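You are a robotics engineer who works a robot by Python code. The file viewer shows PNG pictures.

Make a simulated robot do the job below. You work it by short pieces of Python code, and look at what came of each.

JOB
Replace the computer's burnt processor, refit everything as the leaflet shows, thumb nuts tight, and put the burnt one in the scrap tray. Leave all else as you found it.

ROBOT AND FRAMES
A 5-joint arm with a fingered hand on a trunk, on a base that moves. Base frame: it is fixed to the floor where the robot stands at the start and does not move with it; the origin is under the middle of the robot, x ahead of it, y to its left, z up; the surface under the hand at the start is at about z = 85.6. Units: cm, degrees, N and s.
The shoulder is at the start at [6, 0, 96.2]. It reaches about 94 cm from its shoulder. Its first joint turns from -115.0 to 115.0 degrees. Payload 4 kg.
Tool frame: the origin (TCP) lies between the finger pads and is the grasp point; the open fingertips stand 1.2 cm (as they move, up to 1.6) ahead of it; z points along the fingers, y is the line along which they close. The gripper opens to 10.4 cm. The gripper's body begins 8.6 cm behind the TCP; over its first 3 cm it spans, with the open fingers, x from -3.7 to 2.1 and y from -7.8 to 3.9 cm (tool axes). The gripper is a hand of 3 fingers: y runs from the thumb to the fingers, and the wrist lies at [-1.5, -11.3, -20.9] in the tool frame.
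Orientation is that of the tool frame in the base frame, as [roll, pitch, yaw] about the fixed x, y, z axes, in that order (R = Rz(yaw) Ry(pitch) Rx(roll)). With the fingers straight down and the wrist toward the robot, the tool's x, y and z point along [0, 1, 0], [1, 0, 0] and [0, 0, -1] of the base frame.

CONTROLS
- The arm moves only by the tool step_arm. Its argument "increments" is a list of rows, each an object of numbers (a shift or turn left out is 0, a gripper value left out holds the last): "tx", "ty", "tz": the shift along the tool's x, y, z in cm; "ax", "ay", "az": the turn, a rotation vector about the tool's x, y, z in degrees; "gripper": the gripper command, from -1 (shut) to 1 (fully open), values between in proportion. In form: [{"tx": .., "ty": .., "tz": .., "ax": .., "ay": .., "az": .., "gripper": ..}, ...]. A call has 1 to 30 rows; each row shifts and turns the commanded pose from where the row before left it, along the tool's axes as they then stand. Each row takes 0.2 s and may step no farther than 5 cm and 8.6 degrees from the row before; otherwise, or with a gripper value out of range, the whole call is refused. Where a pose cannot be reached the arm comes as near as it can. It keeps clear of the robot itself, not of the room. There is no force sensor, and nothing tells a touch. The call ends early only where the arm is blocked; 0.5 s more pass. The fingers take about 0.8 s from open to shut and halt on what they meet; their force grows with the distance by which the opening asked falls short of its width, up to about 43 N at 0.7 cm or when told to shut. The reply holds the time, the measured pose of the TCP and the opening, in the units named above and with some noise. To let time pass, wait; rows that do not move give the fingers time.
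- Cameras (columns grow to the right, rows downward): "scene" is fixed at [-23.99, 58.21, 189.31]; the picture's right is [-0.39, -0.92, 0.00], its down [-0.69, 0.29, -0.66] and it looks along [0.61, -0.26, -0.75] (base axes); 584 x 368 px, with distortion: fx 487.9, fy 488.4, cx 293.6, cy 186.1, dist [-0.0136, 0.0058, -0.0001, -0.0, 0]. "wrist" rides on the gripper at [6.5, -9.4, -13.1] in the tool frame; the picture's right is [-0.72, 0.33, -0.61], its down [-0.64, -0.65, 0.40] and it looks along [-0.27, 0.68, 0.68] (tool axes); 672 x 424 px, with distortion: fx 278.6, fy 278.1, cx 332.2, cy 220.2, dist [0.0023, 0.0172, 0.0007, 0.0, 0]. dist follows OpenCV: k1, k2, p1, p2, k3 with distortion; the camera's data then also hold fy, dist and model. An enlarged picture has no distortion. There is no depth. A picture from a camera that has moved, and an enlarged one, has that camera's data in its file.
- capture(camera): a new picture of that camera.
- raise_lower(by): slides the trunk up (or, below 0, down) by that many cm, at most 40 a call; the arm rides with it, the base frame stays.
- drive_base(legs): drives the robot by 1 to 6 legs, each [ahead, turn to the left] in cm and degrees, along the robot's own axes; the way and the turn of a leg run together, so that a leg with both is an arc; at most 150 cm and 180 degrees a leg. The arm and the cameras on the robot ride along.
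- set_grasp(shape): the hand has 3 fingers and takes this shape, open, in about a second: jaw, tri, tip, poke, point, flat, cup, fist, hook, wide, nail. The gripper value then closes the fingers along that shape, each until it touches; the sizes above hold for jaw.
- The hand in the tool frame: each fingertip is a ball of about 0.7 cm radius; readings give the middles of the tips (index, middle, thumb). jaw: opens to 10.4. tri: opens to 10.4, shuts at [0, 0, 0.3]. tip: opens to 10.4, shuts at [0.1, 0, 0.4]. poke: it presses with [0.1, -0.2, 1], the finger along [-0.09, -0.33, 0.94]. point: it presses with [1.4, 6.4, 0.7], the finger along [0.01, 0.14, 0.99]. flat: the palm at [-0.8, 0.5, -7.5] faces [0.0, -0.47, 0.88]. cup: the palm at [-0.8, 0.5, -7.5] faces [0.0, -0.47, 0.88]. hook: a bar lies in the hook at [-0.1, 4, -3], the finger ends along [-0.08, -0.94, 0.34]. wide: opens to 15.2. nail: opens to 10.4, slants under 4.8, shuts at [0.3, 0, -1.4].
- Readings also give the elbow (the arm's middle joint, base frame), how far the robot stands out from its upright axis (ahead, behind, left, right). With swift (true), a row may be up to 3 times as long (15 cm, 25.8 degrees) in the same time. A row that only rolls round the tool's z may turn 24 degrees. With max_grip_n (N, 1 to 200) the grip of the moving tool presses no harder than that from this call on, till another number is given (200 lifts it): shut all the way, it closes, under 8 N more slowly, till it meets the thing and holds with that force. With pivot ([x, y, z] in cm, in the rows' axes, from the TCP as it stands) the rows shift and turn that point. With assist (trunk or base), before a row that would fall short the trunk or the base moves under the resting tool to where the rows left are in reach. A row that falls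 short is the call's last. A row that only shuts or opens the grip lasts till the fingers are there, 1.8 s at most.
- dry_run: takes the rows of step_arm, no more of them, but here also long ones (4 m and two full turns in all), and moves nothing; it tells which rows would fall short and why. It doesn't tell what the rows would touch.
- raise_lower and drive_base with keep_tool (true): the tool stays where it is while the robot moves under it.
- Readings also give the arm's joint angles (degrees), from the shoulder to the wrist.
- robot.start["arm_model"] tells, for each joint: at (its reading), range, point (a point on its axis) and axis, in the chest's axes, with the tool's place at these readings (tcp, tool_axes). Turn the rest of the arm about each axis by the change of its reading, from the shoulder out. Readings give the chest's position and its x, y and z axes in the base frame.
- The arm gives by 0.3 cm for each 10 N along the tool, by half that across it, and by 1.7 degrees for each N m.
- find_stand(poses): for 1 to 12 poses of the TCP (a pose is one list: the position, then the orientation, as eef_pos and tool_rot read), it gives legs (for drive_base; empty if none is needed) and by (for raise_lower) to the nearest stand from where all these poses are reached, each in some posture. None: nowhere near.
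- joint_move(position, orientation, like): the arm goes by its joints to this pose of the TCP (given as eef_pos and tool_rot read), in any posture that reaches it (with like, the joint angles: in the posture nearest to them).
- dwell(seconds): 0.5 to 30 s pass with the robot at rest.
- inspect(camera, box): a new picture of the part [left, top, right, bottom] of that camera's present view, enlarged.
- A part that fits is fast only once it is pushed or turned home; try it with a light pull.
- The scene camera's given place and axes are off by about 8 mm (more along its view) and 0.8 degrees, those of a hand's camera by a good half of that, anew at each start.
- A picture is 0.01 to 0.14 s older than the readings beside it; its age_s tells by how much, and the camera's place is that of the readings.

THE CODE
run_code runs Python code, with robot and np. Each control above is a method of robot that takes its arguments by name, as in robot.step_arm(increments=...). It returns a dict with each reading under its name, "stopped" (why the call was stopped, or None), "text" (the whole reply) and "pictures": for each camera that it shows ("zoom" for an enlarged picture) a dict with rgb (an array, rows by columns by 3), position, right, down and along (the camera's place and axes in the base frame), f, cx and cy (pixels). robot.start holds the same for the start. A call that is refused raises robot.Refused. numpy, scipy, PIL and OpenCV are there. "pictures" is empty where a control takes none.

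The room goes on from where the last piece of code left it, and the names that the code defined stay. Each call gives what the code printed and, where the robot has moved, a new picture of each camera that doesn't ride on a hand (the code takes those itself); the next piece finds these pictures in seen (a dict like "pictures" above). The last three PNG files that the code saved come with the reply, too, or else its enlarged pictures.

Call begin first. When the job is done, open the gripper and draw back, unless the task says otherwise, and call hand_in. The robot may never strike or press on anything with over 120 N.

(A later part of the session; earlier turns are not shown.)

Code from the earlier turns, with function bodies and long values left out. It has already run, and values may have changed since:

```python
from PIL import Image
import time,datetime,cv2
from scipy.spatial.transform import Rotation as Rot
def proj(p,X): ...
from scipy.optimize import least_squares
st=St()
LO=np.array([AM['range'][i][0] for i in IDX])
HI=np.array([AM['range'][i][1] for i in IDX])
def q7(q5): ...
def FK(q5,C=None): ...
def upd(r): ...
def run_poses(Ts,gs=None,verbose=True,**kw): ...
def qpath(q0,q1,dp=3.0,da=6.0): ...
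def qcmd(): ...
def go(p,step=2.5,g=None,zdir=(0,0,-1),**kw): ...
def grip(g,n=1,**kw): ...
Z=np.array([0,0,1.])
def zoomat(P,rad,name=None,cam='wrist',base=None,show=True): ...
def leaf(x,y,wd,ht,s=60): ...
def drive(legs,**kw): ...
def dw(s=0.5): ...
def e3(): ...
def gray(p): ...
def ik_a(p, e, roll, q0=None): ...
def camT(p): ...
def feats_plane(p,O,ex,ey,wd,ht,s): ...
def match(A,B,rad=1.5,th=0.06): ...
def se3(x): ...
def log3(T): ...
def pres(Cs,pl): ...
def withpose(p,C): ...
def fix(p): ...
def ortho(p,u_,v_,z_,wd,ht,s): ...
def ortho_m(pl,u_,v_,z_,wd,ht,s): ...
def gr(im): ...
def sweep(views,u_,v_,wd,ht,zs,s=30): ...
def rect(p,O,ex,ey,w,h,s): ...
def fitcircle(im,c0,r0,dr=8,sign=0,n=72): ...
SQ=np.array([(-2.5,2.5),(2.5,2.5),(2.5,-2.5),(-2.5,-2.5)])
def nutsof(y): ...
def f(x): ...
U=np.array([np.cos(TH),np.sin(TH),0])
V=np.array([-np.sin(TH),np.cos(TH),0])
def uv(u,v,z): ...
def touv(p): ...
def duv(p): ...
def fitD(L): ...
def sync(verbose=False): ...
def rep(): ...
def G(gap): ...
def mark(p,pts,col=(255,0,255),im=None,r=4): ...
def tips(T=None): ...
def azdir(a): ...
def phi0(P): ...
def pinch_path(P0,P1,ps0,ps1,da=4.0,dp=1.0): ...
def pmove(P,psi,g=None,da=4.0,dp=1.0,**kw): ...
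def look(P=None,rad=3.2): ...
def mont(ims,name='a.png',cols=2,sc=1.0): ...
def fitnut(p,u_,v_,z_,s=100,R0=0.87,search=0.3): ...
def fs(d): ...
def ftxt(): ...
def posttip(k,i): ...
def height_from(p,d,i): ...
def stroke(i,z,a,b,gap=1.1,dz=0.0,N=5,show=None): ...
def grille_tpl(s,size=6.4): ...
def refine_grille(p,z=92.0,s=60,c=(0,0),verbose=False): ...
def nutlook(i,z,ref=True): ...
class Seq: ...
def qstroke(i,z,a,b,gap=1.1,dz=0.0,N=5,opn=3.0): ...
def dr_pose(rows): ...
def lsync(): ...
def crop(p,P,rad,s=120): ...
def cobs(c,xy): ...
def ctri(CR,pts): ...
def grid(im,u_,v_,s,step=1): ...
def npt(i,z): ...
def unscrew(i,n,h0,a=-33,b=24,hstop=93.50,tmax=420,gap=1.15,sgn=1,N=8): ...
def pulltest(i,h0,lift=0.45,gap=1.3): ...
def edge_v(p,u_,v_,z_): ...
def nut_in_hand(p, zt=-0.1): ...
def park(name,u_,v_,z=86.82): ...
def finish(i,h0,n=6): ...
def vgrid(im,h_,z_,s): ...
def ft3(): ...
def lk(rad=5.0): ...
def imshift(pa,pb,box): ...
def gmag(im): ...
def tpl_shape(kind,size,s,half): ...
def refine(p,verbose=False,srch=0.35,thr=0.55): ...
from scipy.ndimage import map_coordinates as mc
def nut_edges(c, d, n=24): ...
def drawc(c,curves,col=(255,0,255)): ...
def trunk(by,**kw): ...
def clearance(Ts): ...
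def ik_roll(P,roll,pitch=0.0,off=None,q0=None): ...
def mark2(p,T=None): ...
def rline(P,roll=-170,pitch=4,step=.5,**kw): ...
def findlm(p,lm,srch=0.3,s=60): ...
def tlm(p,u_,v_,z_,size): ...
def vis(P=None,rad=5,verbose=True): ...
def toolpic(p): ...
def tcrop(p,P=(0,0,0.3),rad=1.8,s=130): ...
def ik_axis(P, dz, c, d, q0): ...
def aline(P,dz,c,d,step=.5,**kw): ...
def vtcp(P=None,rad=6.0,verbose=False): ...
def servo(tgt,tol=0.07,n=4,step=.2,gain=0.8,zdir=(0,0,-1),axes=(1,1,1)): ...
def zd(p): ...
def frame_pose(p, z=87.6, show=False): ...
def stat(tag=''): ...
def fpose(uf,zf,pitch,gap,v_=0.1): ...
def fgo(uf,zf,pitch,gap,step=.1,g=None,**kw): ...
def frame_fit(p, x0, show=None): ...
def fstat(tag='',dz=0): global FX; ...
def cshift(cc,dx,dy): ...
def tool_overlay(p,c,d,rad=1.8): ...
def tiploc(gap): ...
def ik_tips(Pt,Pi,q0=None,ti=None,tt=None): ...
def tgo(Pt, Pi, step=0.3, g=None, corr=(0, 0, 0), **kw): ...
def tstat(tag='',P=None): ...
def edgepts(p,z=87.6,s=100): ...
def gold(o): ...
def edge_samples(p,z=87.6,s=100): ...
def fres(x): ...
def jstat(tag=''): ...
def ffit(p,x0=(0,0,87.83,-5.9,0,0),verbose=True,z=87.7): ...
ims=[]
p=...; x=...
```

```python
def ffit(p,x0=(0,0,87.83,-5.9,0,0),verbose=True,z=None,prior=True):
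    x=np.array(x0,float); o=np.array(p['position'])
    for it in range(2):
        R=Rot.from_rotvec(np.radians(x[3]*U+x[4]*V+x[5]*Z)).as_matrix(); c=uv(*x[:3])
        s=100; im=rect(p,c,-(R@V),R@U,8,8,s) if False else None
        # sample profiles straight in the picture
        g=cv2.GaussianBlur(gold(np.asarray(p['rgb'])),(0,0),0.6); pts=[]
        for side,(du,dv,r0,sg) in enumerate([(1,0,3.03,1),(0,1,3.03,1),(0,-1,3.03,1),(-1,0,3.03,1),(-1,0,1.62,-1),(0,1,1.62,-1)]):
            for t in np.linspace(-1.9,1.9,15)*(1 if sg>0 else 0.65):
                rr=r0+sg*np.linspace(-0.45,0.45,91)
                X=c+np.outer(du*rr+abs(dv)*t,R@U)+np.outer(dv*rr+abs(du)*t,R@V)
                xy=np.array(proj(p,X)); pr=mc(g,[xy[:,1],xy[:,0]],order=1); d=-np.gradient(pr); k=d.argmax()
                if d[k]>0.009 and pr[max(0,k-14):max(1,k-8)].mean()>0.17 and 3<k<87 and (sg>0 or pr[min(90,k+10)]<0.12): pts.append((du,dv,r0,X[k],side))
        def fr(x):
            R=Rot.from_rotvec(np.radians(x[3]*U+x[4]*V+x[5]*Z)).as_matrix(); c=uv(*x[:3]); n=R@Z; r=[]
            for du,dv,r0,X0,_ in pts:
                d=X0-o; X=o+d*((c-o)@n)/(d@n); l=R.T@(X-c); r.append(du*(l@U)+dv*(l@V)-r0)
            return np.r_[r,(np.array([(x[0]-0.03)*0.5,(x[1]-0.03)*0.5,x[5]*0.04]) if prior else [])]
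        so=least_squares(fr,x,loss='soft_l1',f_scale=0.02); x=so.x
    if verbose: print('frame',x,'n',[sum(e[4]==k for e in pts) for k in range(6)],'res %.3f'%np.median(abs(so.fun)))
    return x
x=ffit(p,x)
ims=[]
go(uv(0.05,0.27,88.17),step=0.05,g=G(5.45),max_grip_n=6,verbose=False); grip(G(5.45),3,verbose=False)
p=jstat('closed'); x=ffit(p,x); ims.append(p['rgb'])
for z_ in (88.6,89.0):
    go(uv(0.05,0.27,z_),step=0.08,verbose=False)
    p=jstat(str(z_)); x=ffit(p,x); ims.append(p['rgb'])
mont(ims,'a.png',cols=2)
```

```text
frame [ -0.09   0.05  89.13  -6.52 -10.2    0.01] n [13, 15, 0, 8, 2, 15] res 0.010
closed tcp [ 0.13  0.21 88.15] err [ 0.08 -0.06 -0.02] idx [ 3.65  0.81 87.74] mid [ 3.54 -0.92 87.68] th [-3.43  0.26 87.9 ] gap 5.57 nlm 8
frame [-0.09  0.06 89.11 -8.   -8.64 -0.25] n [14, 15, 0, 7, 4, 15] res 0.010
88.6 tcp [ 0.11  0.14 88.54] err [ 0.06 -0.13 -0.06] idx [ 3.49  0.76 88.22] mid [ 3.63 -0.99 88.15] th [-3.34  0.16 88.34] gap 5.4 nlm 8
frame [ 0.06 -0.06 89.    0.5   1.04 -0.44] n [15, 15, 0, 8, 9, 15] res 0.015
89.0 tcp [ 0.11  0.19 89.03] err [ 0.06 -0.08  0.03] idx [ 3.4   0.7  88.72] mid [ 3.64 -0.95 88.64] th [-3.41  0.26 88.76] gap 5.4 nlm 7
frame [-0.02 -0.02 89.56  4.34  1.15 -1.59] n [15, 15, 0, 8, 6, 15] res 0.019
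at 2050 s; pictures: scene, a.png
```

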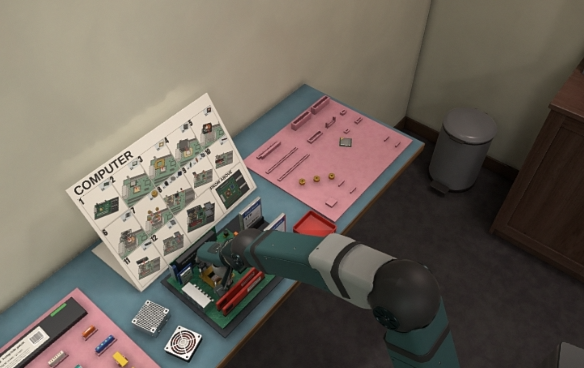

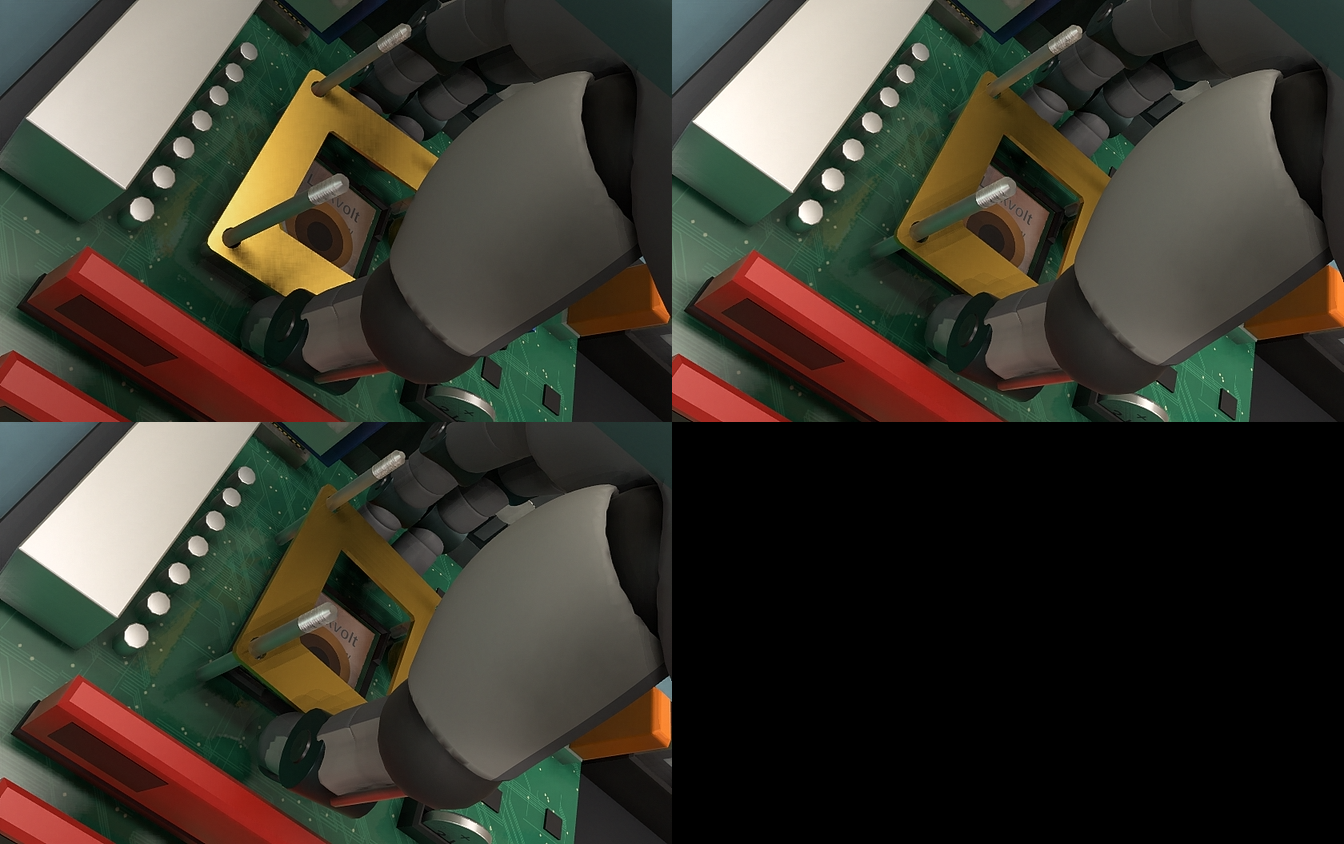

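```python
ims=[]
zprev=89.03
for z_ in (89.7,90.4,91.1,91.8):
    lsync()
    go(uv(0.03,0.27,z_),step=0.12,verbose=False)
    p=jstat(str(z_)); x0=x.copy(); x0[2]+=p['Tv'][2,3]-zprev; zprev=p['Tv'][2,3]; x=ffit(p,x0); ims.append(p['rgb'])
    if x[2]-zprev<0.1 or abs(x[4])>6 or abs(x[3])>11: print('stop'); break
mont(ims[-4:],'a.png',cols=2)
```

```text
89.7 tcp [ 0.04  0.21 89.7 ] err [ 0.01 -0.06  0.  ] idx [ 3.46  0.79 89.26] mid [ 3.46 -0.88 89.28] th [-3.48  0.27 89.43] gap 5.45 nlm 7
frame [ 0.02 -0.04 90.2   4.15 -0.01 -0.24] n [15, 15, 0, 7, 5, 15] res 0.011
90.4 tcp [ 0.04  0.21 90.42] err [ 0.01 -0.06  0.02] idx [ 3.43  0.82 90.  ] mid [ 3.46 -0.89 90.  ] th [-3.48  0.28 90.15] gap 5.47 nlm 8
frame [-0.   -0.03 90.99  4.15  0.35 -0.14] n [15, 15, 0, 8, 12, 15] res 0.010
91.1 tcp [-0.06  0.28 91.04] err [-0.09  0.01 -0.06] idx [ 3.39  0.9  90.66] mid [ 3.36 -0.82 90.62] th [-3.58  0.35 90.77] gap 5.44 nlm 7
frame [-0.02 -0.01 91.54  4.65 -0.93 -0.46] n [15, 15, 0, 8, 9, 15] res 0.011
91.8 tcp [ 0.05  0.25 91.84] err [ 0.02 -0.02  0.04] idx [ 3.5   0.74 91.46] mid [ 3.47 -0.85 91.42] th [-3.6   0.35 91.54] gap 5.44 nlm 7
frame [ 0.04 -0.01 92.31  3.23 -0.73 -0.04] n [15, 15, 0, 7, 6, 15] res 0.009
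at 2057 s; pictures: scene, a.png
```

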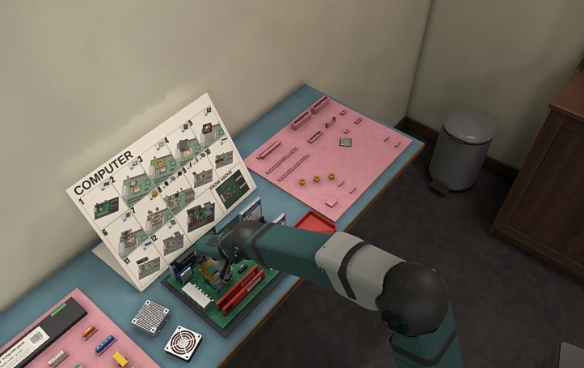

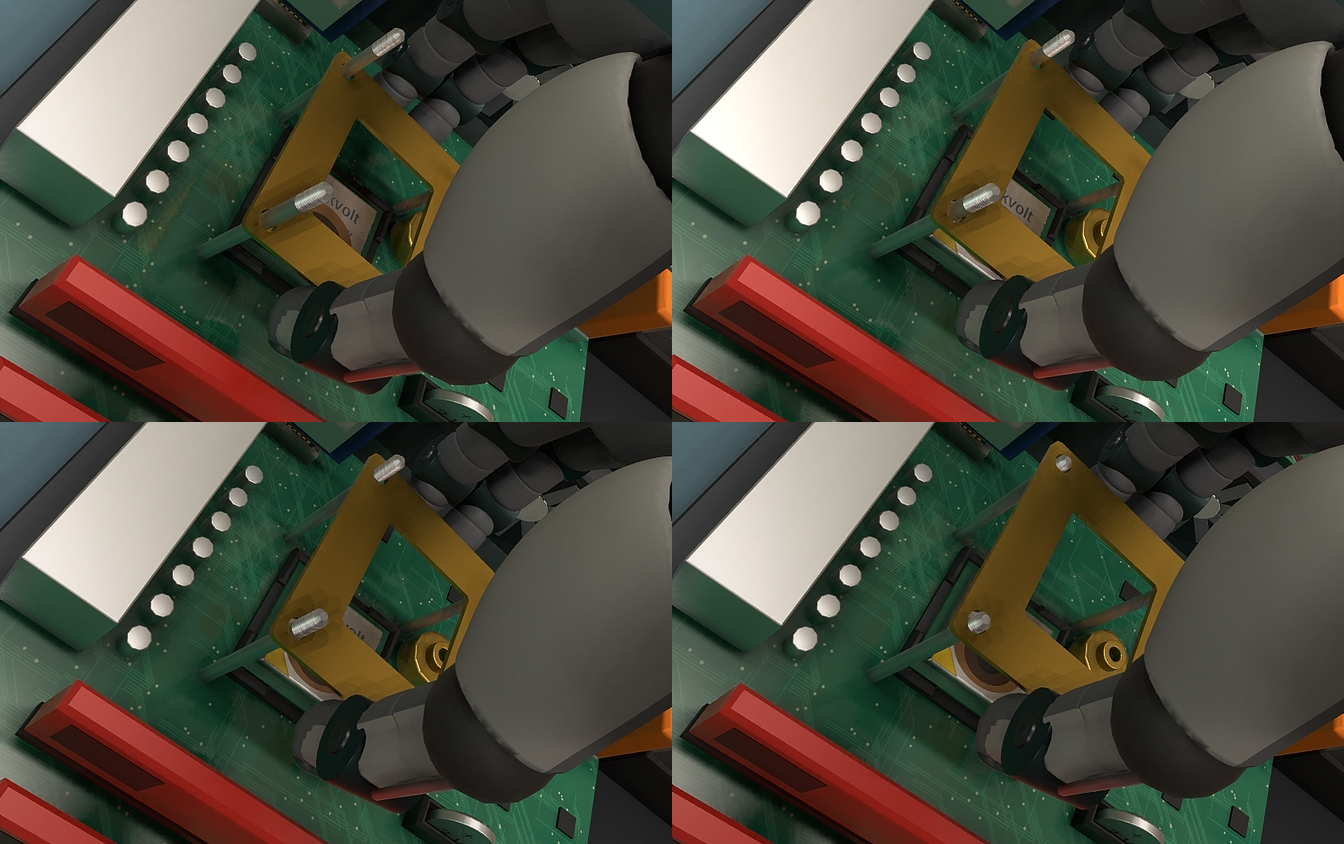

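```python
ims=[]
for z_,stp in ((92.7,0.1),(94.5,0.25)):
    go(uv(0.03,0.27,z_),step=stp,verbose=False)
    p=jstat(str(z_)); x0=x.copy(); x0[2]+=p['Tv'][2,3]-zprev; zprev=p['Tv'][2,3]; x=ffit(p,x0); ims.append(p['rgb'])
FRHAND=(p['Tv'].copy(),x.copy())
mont(ims[-4:],'a.png',cols=2)
```

```text
92.7 tcp [ 0.04  0.28 92.63] err [ 0.01  0.01 -0.07] idx [ 3.54  0.9  92.3 ] mid [ 3.46 -0.82 92.21] th [-3.61  0.38 92.33] gap 5.49 nlm 9
frame [ 0.05 -0.02 93.11  6.84 -2.71 -1.59] n [15, 15, 0, 7, 6, 15] res 0.009
94.5 tcp [ 0.02  0.19 94.54] err [-0.01 -0.08  0.04] idx [ 3.48  0.74 94.23] mid [ 3.44 -0.92 94.12] th [-3.56  0.23 94.23] gap 5.49 nlm 11
frame [ 0.05 -0.68 94.37 -4.01 13.38 -1.17] n [2, 7, 0, 4, 7, 8] res 0.105
at 2061 s; pictures: scene, a.png
```

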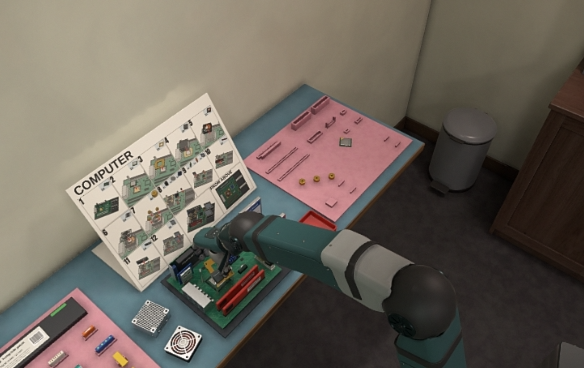

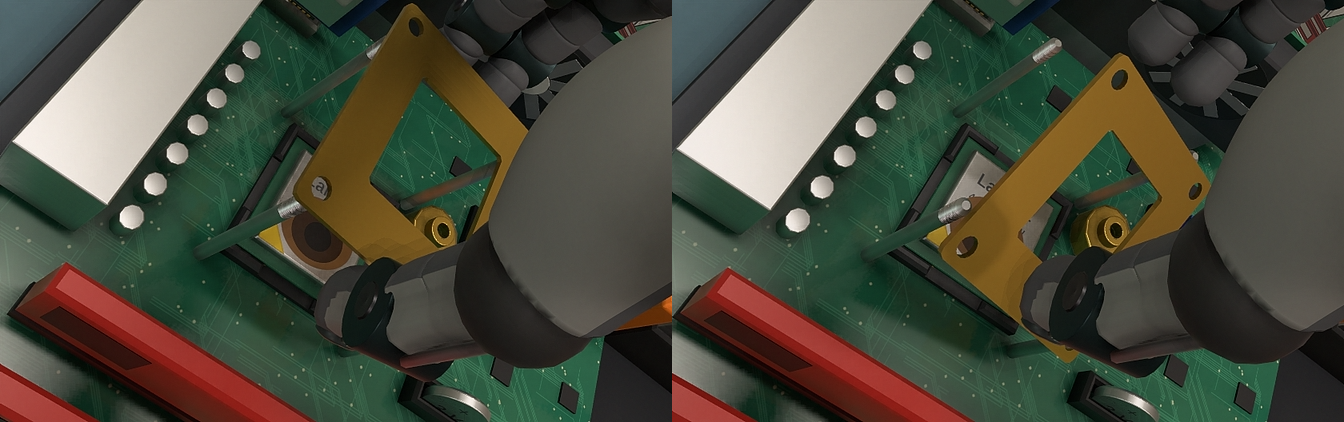

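```python
dw(1.0)
pA=jstat('now')
z_=zoomat(uv(0,-1,90),6,cam='scene',show=False)
mont([pA['rgb'],z_['rgb']],'a.png',cols=2)
```

```text
now tcp [ 0.02  0.2  94.54] err [-0.01 -0.07  0.04] idx [ 3.47  0.75 94.23] mid [ 3.44 -0.91 94.12] th [-3.57  0.24 94.22] gap 5.49 nlm 11
at 2062 s; pictures: scene, a.png
```

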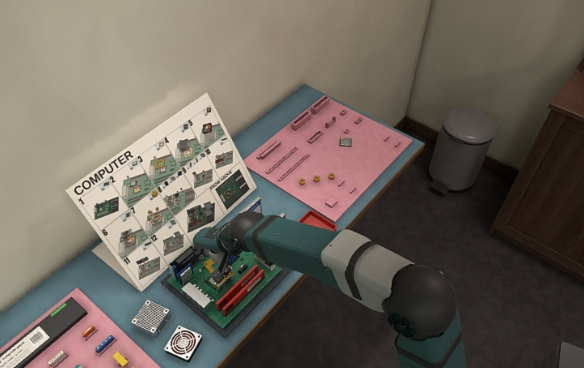

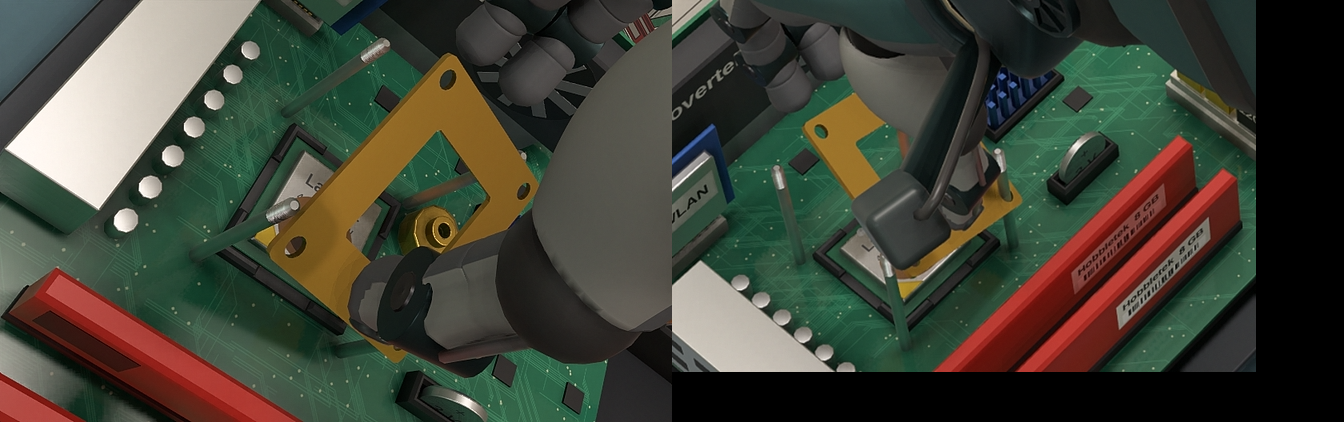

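```python
zS=z_
im=np.asarray(pA['rgb']).astype(np.uint8)
a=cv2.resize(im[30:380,240:570],None,fx=3,fy=3,interpolation=cv2.INTER_CUBIC)
Image.fromarray(a).save('a.png')
z2=zoomat(uv(0,-1,91),3.8,cam='scene',show=False); zS2=z2
Image.fromarray(cv2.resize(np.asarray(z2['rgb']).astype(np.uint8),None,fx=2,fy=2,interpolation=cv2.INTER_CUBIC)).save('b.png')
print([np.round(proj(z2,uv(a_,b_,92.77)),1)*2 for a_,b_ in SQ] if np.ndim(SQ)==2 else SQ)
print(SQ)
```

```text
[array([[492.2, 642.8]]), array([[150.6, 365.4]]), array([[503.,  51.]]), array([[843.4, 316.4]])]
[[-2.5  2.5]
 [ 2.5  2.5]
 [ 2.5 -2.5]
 [-2.5 -2.5]]
at 2062 s; pictures: a.png, b.png
```

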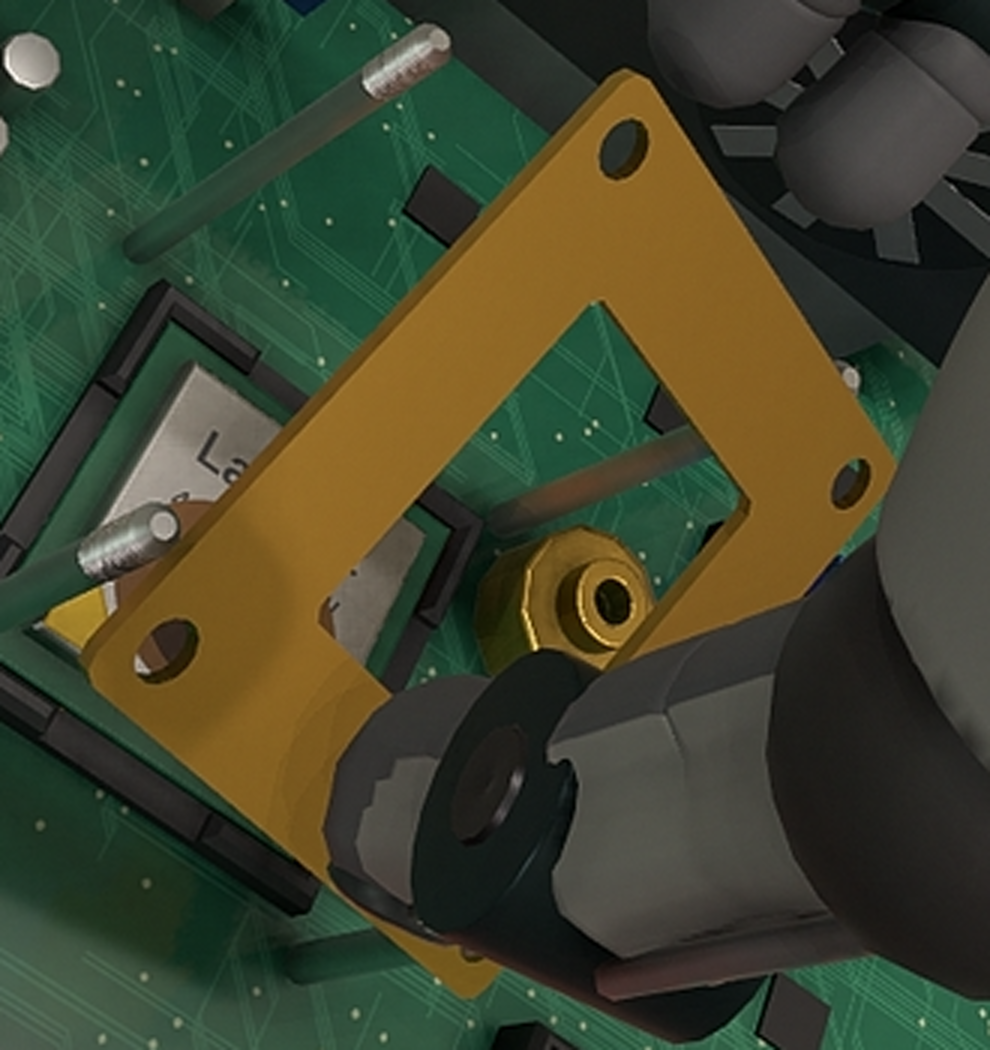

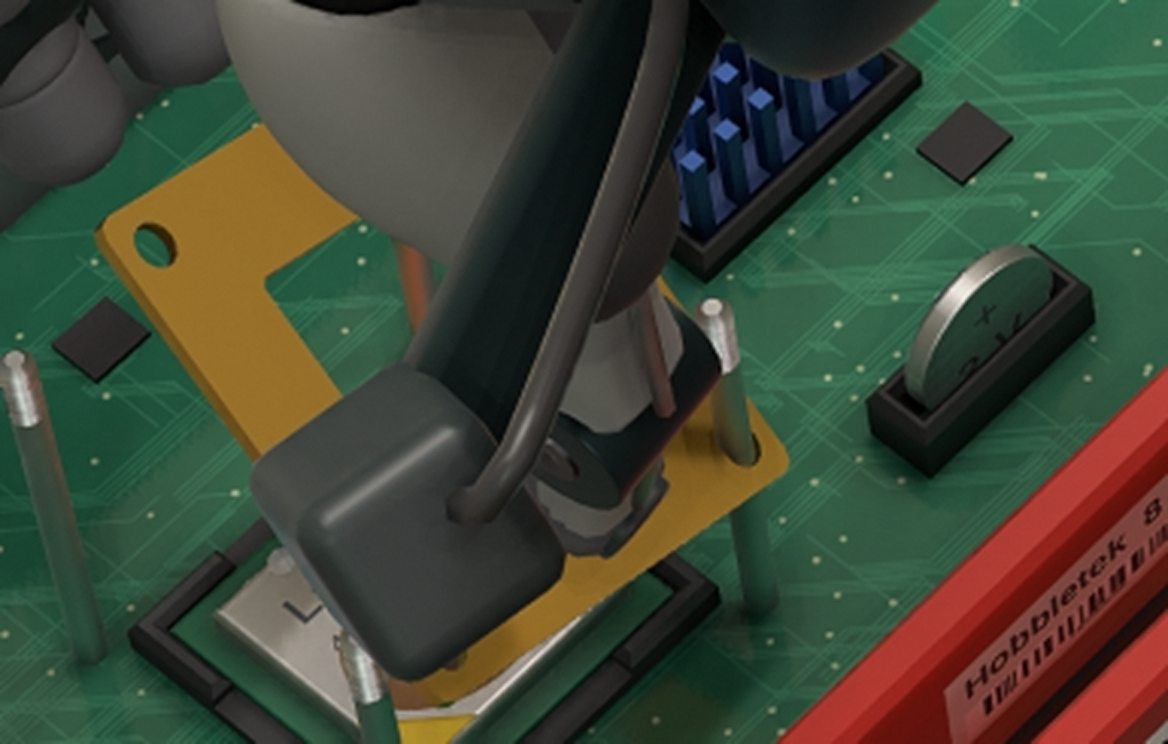

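```python
def fit_pts(obs,x0,extra=None):
    # obs: list of (picture, local point(u,v,w), pixel)
    def pose(x):
        return Rot.from_rotvec(np.radians(x[3]*U+x[4]*V+x[5]*Z)).as_matrix(),uv(*x[:3])
    def fr(x):
        R,c=pose(x); r=[]
        for p,l,px in obs:
            r+=list(np.ravel(proj(p,c+R@(U*l[0]+V*l[1]+Z*l[2])))-px)
        if extra is not None: r+=list(extra(R,c))
        return np.array(r)
    so=least_squares(fr,x0); return so.x,pose(so.x),so.fun
c3=lambda a,b:np.array([240+(a+0.5)/3-0.5,30+(b+0.5)/3-0.5])
obs=[(pA,(2.5,2.5,0),c3(623,148)),(pA,(2.5,-2.5,0),c3(851,483)),(pA,(-2.5,2.5,0),c3(166,651)),(pA,(-2.5,-2.5,0),c3(474,947)),(pA,(1.6,1.6,0),c3(598,298)),(pA,(1.6,-1.6,0),c3(752,503)),(pA,(-1.6,1.6,0),c3(316,612))]
def ex(R,c):
    h=touv(c+R@(-2.5*U-2.5*V)); return [(h[0]+2.5)*10,(h[1]+2.5)*10]
xF,(RF,cF),fun=fit_pts(obs,[0,-0.7,92,35,0,0],ex)
print(xF,np.round(fun,1))
for a in [(3,3),(3,-3),(-3,3),(-3,-3),(-2.5,-2.5),(3,0),(-3,0)]: print(a,touv(cF+RF@(U*a[0]+V*a[1])))
print('axes',duv(RF@U),duv(RF@V),duv(RF@Z))
for i in range(4):
    o=uv(*SQ[i],92.77); l=RF.T@(o-cF); 
    t=((cF-o)@(RF@Z))/((RF@Z)[2]); X=o+Z*t
    print(i,'top local',duv(l),'crossing z %.2f'%X[2],duv(RF.T@(X-cF)))
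```

```text
[ -0.66  -0.57  92.47  28.42 -27.16  -0.86] [ 0.8 -1.1 -0.8  0.6 -0.6  0.1  2.  -2.2 -0.1 -0.3 -0.9  2.  -0.2  0.8 -1.4  0.5]
(3, 3) [ 1.72  1.7  95.16]
(3, -3) [ 2.31 -3.59 92.39]
(-3, 3) [-3.63  2.46 92.56]
(-3, -3) [-3.04 -2.83 89.79]
(-2.5, -2.5) [-2.64 -2.45 90.23]
(3, 0) [ 2.01 -0.95 93.78]
(-3, 0) [-3.34 -0.19 91.17]
axes [ 0.89 -0.13  0.43] [-0.1   0.88  0.46] [-0.44 -0.45  0.77]
0 top local [-1.9   3.02 -0.35] crossing z 93.23 [-1.7   3.23  0.  ]
1 top local [ 2.56  2.53 -2.56] crossing z 96.08 [ 3.99  4.05 -0.  ]
2 top local [ 3.19 -1.88 -0.29] crossing z 93.14 [ 3.35 -1.71 -0.  ]
3 top local [-1.27 -1.38  1.92] crossing z 90.29 [-2.34 -2.53  0.  ]
at 2062 s; pictures: none, as the robot has not moved
```

```python
go(uv(0.0,0.27,99.5),step=0.6,verbose=False); sync()
r=robot.set_grasp(shape='tip'); upd(r); st.g=1.0
grip(G(6.8),4,verbose=False); print(ft3()); sync()
print(LO,HI)
def fpt(l): return cF+RF@(U*l[0]+V*l[1]+Z*l[2])
Pt,Pi=fpt((-4.15,-0.5,-0.1)),fpt((4.1,-0.5,-0.1))
q,gap,e=ik_tips(Pt,Pi,(16,10,130,-30,10)); T=FK(q)
print(q,gap,e,[duv(T[:3,i]) for i in range(3)],touv(T[:3,3]))
up=-T[:3,2]
qq,_,e=ik_tips(Pt+up*4,Pi+up*4,q); print(qq,e,touv(FK(qq)[:3,3]),touv(Pt+up*4),touv(Pi+up*4))
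pB=vtcp(uv(0,0,90),6.5); print(pB['nlm'])
go(uv(2.5,-6.0,99.5),step=1.5,verbose=False); sync()
pC=vtcp(uv(0,0,90),6.5); print(pC['nlm'])
def fcurves(R,c):
    L=lambda pts:np.array([c+R@(U*a+V*b) for a,b in pts])
    th=np.linspace(0,2*np.pi,17)
    return [L([(3,3),(3,-3),(-3,-3),(-3,3),(3,3)]),L(1.625*np.array([(1,1),(1,-1),(-1,-1),(-1,1),(1,1)]))]+[L(np.c_[a+0.24*np.cos(th),b+0.24*np.sin(th)]) for a,b in SQ]
def draw(p,curves,sc=2,col=(255,0,255)):
    im=cv2.resize(np.asarray(p['rgb']).astype(np.uint8),None,fx=sc,fy=sc,interpolation=cv2.INTER_CUBIC)
    for C in curves:
        xy=(np.array(proj(p,C))+0.5)*sc-0.5
        cv2.polylines(im,[np.round(xy*16).astype(np.int32)],False,col,1,cv2.LINE_AA,4)
    return im
mont([draw(pB,fcurves(RF,cF))],'a.png',cols=1); mont([draw(pC,fcurves(RF,cF))],'b.png',cols=1)
```

```text
gap 7.07 [-0.05  4.02  0.46 -0.86 -0.44 -4.69  0.   -4.24  0.39]
[-112.  -18.    2. -115. -172.] [112. 155. 147. 115. 172.]
[ 16.96   8.24 129.25 -21.4    7.4 ] 6.719999999999996 3.8847716155032685e-09 [array([0.09, 0.99, 0.12]), array([ 0.89, -0.13,  0.45]), array([ 0.46,  0.06, -0.89])] [-0.73 -1.02 92.46]
[ 17.27   1.33 130.44 -15.64   7.05] 3.853671159959049e-09 [-2.56 -1.27 96.01] [-6.1  -0.69 93.91] [ 1.26 -1.73 97.49]
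10
17
at 2068 s; pictures: scene, a.png, b.png
```

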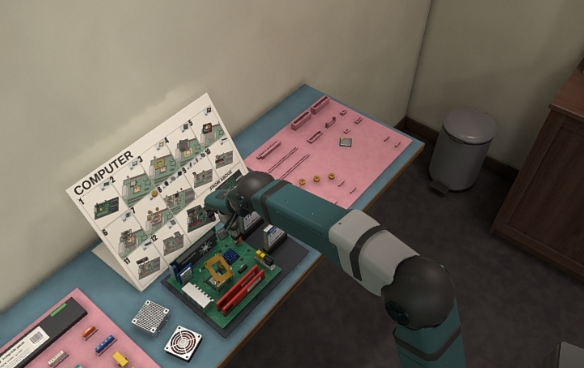

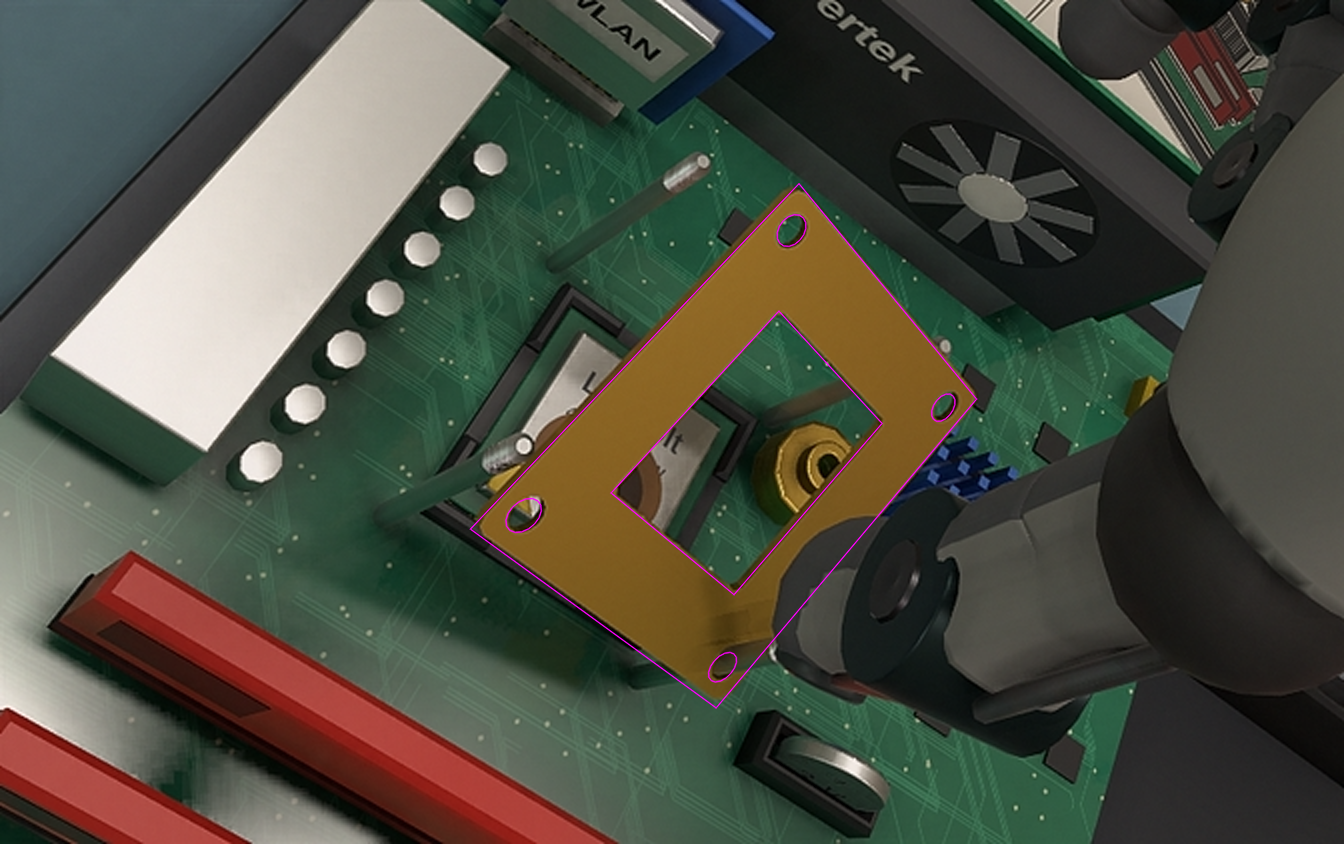

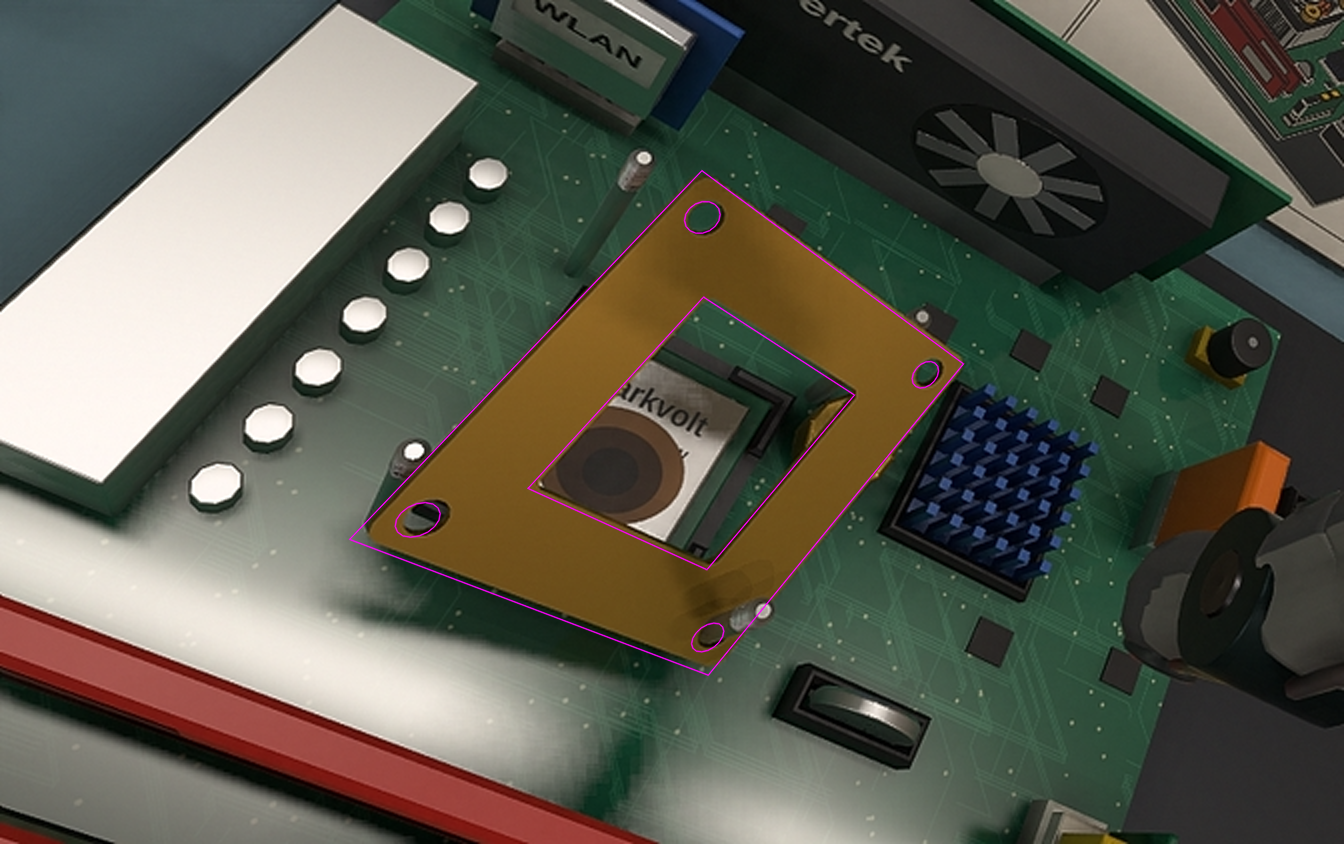

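```python
qq,_,e=ik_tips(Pt+Z*4.0,Pi+Z*4.0,q)
go(uv(0,-1,99.5),step=1.5,verbose=False)
Ts=qpath(qcmd(),qq,dp=0.8,da=3); print([np.round(touv((T@np.array([0,-4.2,0.3,1]))[:3]),1) for T in Ts[::3]])
run_poses(Ts,verbose=False); sync()
pD=vtcp(uv(0,0,90),6.5); print(pD['nlm'])
def mfit(views,x0,it=3,win=0.3,verbose=True):
    x=np.array(x0,float)
    def pose(x): return Rot.from_rotvec(np.radians(x[3]*U+x[4]*V+x[5]*Z)).as_matrix(),uv(*x[:3])
    for _ in range(it):
        R,c=pose(x); pts=[]
        for vi,p in enumerate(views):
            o=np.array(p['position']); lo=duv(R.T@(o-c))
            g=cv2.GaussianBlur(gold(np.asarray(p['rgb'])),(0,0),0.6)
            for du,dv in [(1,0),(0,1),(0,-1),(-1,0)]:
                for r0,sg in [(3.0,1),(1.625,-1)]:
                    vis_=sg*(du*lo[0]+dv*lo[1]-r0)>0
                    if vis_: continue
                    for t in np.linspace(-1,1,13)*(2.4 if sg>0 else 1.3):
                        rr=r0+sg*np.linspace(-win,win,61)
                        X=c+np.outer(du*rr+abs(dv)*t,R@U)+np.outer(dv*rr+abs(du)*t,R@V)
                        xy=np.array(proj(p,X)); pr=mc(g,[xy[:,1],xy[:,0]],order=1); d=-np.gradient(pr); k=d.argmax()
                        if 8<k<52 and d[k]>0.008 and pr[k-8]>0.2 and pr[k+8]<0.14: pts.append((o,du,dv,r0,X[k],sg,vi))
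        def fr(y):
            R,c=pose(y); n=R@Z; r=[]
            for o,du,dv,r0,X0,sg,_ in pts:
                d=X0-o; X=o+d*((c-o)@n)/(d@n); l=R.T@(X-c); r.append(du*(l@U)+dv*(l@V)-r0-sg*y[6])
            return np.r_[r,y[6]*1.0]
        so=least_squares(fr,np.r_[x[:6],0],loss='soft_l1',f_scale=0.02); x=so.x[:6]
    if verbose: print('fit',so.x,'n',[sum(e[6]==k for e in pts) for k in range(len(views))],'res %.3f'%np.median(abs(so.fun)))
    return x,pose(x)
xF,(RF,cF)=mfit([pA,pB,pC,pD],xF)
for vs in ([pA,pC],[pC,pD],[pA,pD]): mfit(vs,xF)
for a in [(-2.5,-2.5),(3,0),(-3,0)]: print(a,touv(cF+RF@(U*a[0]+V*a[1])))
mont([draw(pD,fcurves(RF,cF))],'a.png',cols=1)
```

```text
[array([-3.9, -0.9, 98.5]), array([-3.4, -0.7, 96.6]), array([-3.5, -0.6, 95.2]), array([-4.3, -0.4, 94.3])]
12
fit [ -0.58  -0.63  92.35  28.05 -27.89  -0.67   0.02] n [46, 43, 50, 37] res 0.015
fit [ -0.59  -0.63  92.38  28.01 -27.6   -0.73   0.01] n [45, 50] res 0.014
fit [ -0.61  -0.65  92.39  28.31 -27.6   -0.74  -0.02] n [50, 39] res 0.015
fit [ -0.57  -0.64  92.33  28.31 -28.27  -0.68   0.01] n [46, 37] res 0.010
(-2.5, -2.5) [-2.53 -2.53 90.1 ]
(3, 0) [ 2.08 -1.01 93.69]
(-3, 0) [-3.24 -0.26 91.01]
at 2072 s; pictures: scene, a.png
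```

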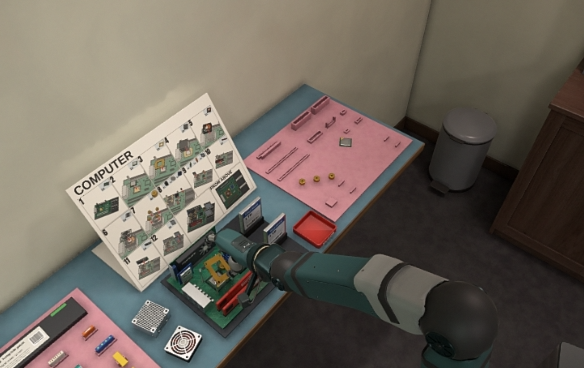

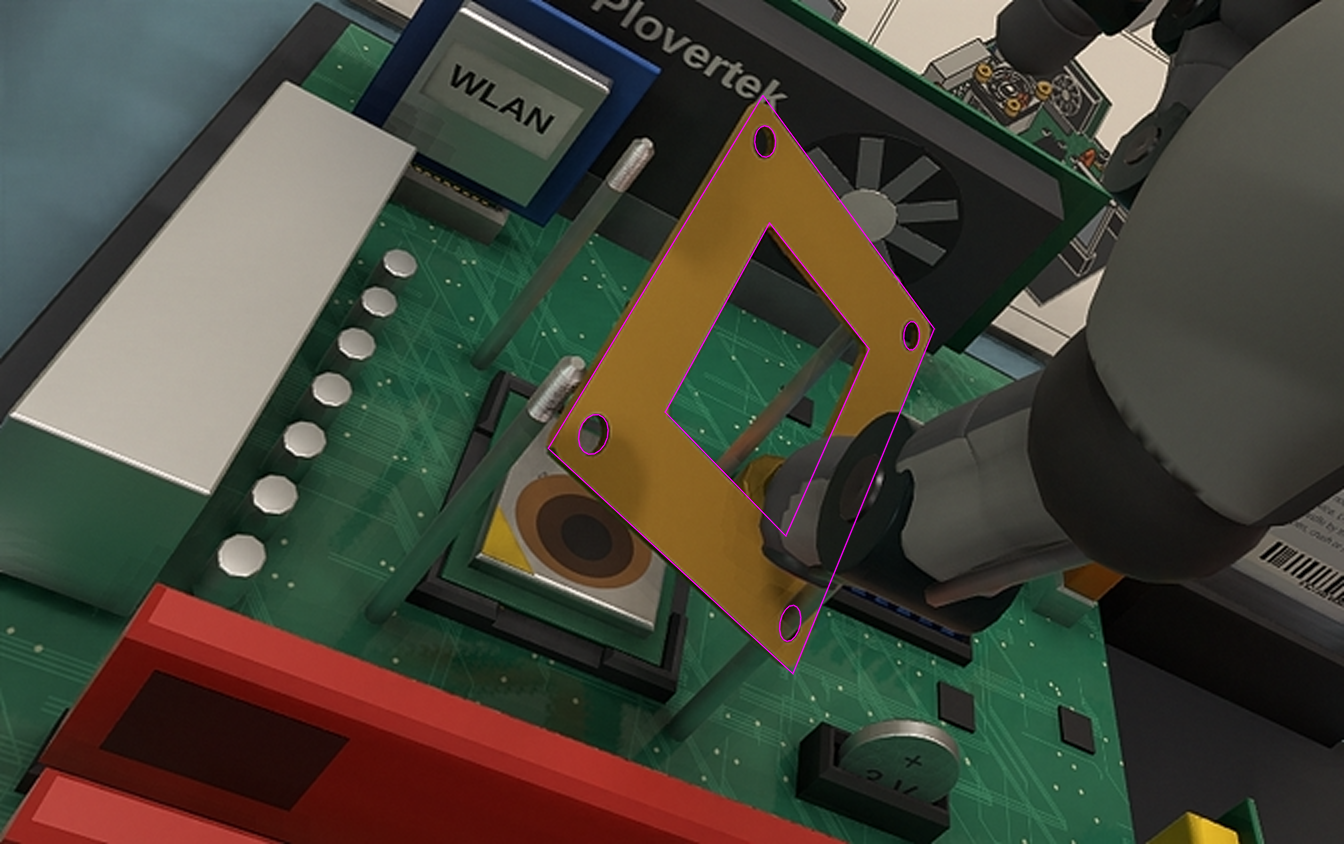

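```python
grip(G(6.35),3,verbose=False); print(ft3())
def tiploc(gap):
    return np.array([0.03,gap/2+0.75,0.42]),np.array([0.0,-(gap/2+0.78),0.32])
LV=-0.35
Pt,Pi=fpt((-3.95,LV,-0.1)),fpt((3.93,LV,-0.1))
q,gap,e=ik_tips(Pt,Pi); up=-FK(q)[:3,2]; print(gap)
def lstat(tag=''):
    p=vtcp(uv(-0.3,0,90.5),6.5); t=tips(p['Tv']); a,b=tiploc(st.r['finger_gap'])
    L=lambda X:duv(RF.T@(X-cF))
    print(tag,'err',duv(p['Tv'][:3,3]-st.Tc[:3,3]),'idx',L(t[0]),L((p['Tv']@np.r_[a,1])[:3]),'th',L(t[2]),L((p['Tv']@np.r_[b,1])[:3]),'gap',st.r['finger_gap'],'nlm',p['nlm'])
    return p
tgo(Pt+up*2.2,Pi+up*2.2,step=0.5,verbose=False); sync()
tgo(Pt+up*1.0,Pi+up*1.0,step=0.3,verbose=False)
p=lstat('1.0')
mont([draw(p,fcurves(RF,cF),1)],'a.png',cols=1)
```

```text
gap 6.56 [ 0.01  3.82  0.38 -0.95 -0.32 -4.64 -0.08 -3.93  0.29]
6.3500000000000085
1.0 err [-0.08  0.01 -0.02] idx [3.73 0.06 0.88] [3.95 0.06 0.84] th [-4.11  0.07  0.83] [-4.15  0.03  0.83] gap 6.57 nlm 13
at 2076 s; pictures: scene, a.png
```

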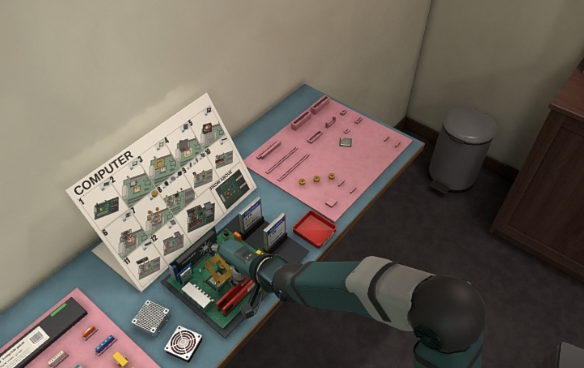

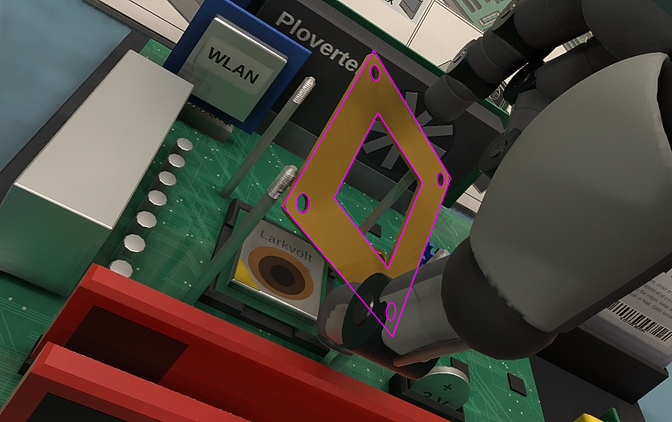

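```python
cr=(0.17,-0.02,0.06)
tgo(Pt+up*0.45,Pi+up*0.45,step=0.2,corr=cr,verbose=False)
p=lstat('0.45')
tgo(Pt,Pi,step=0.12,corr=cr,verbose=False)
p=lstat('0')
mont([draw(p,fcurves(RF,cF),2)],'a.png',cols=1)
```

```text
0.45 err [-0.06  0.02 -0.  ] idx [ 3.95 -0.14  0.35] [ 4.16 -0.14  0.31] th [-3.89 -0.13  0.31] [-3.94 -0.17  0.3 ] gap 6.57 nlm 12
0 err [ 0.   -0.03  0.01] idx [ 4.01 -0.37 -0.06] [ 4.24 -0.36 -0.1 ] th [-3.83 -0.34 -0.1 ] [-3.88 -0.39 -0.1 ] gap 6.58 nlm 12
at 2078 s; pictures: scene, a.png
```

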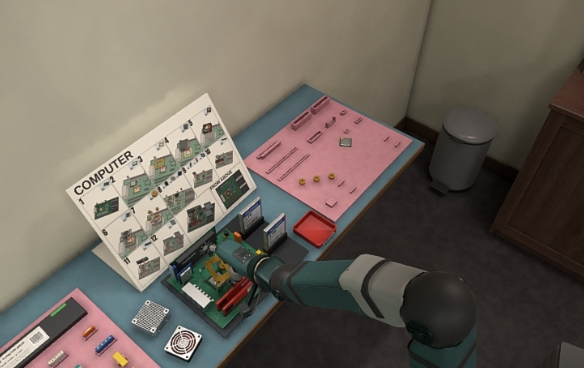

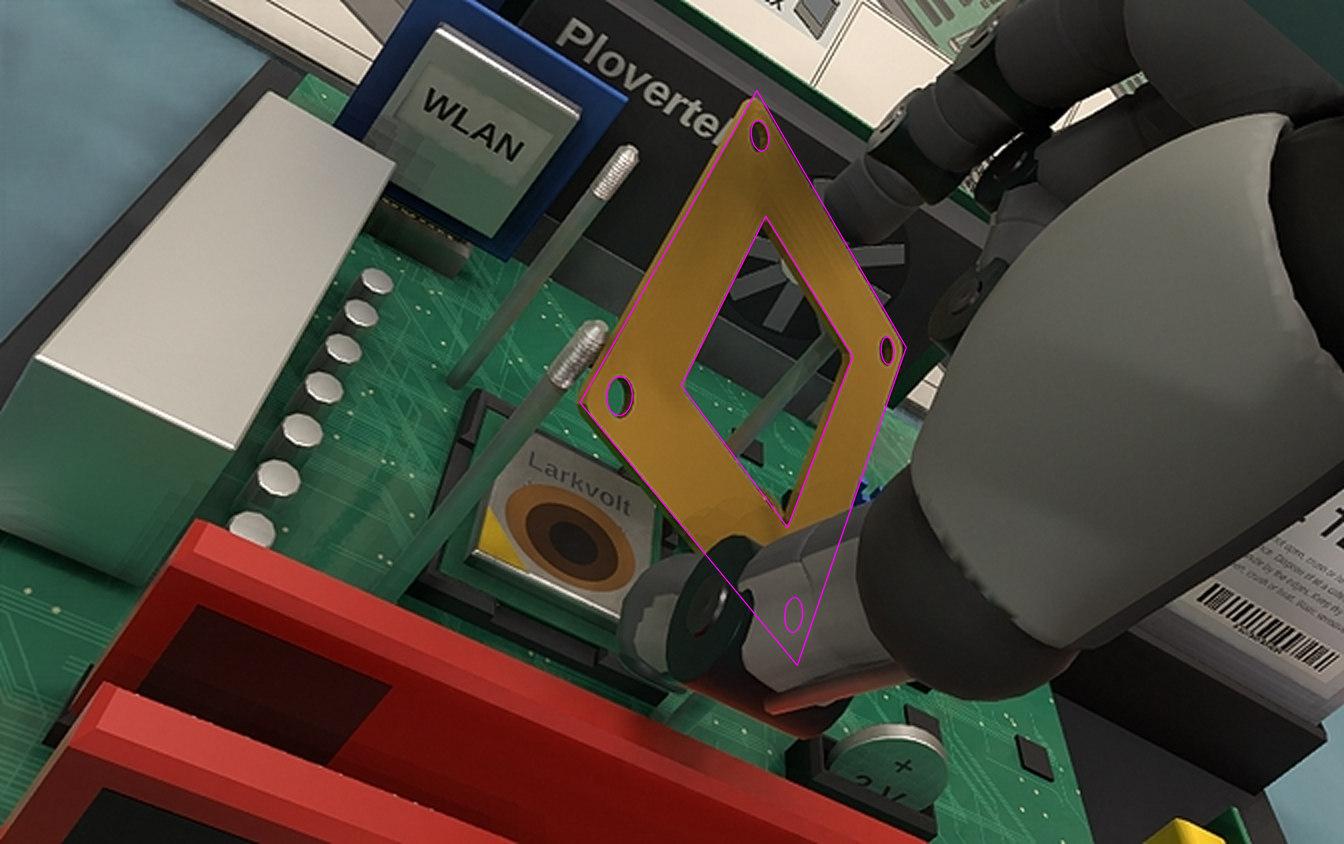

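```python
dU=-(RF@U)*0.1
tgo(Pt+dU,Pi+dU,step=0.05,corr=cr,g=G(5.9),max_grip_n=10,verbose=False); grip(G(5.9),2,verbose=False)
p=lstat('5.9'); i1=draw(p,fcurves(RF,cF),1)
grip(G(5.5),3,verbose=False)
p=lstat('5.5'); i2=draw(p,fcurves(RF,cF),1)
mont([i1,i2],'a.png',cols=2)
```

```text
5.9 err [ 0.09 -0.03  0.06] idx [ 3.67 -0.41 -0.11] [ 3.84 -0.36 -0.1 ] th [-3.63 -0.41 -0.07] [-3.48 -0.38 -0.1 ] gap 5.79 nlm 12
5.5 err [ 0.1  -0.03  0.06] idx [ 3.61 -0.37 -0.17] [ 3.76 -0.36 -0.11] th [-3.49 -0.39 -0.05] [-3.39 -0.37 -0.1 ] gap 5.62 nlm 12
at 2082 s; pictures: scene, a.png
```

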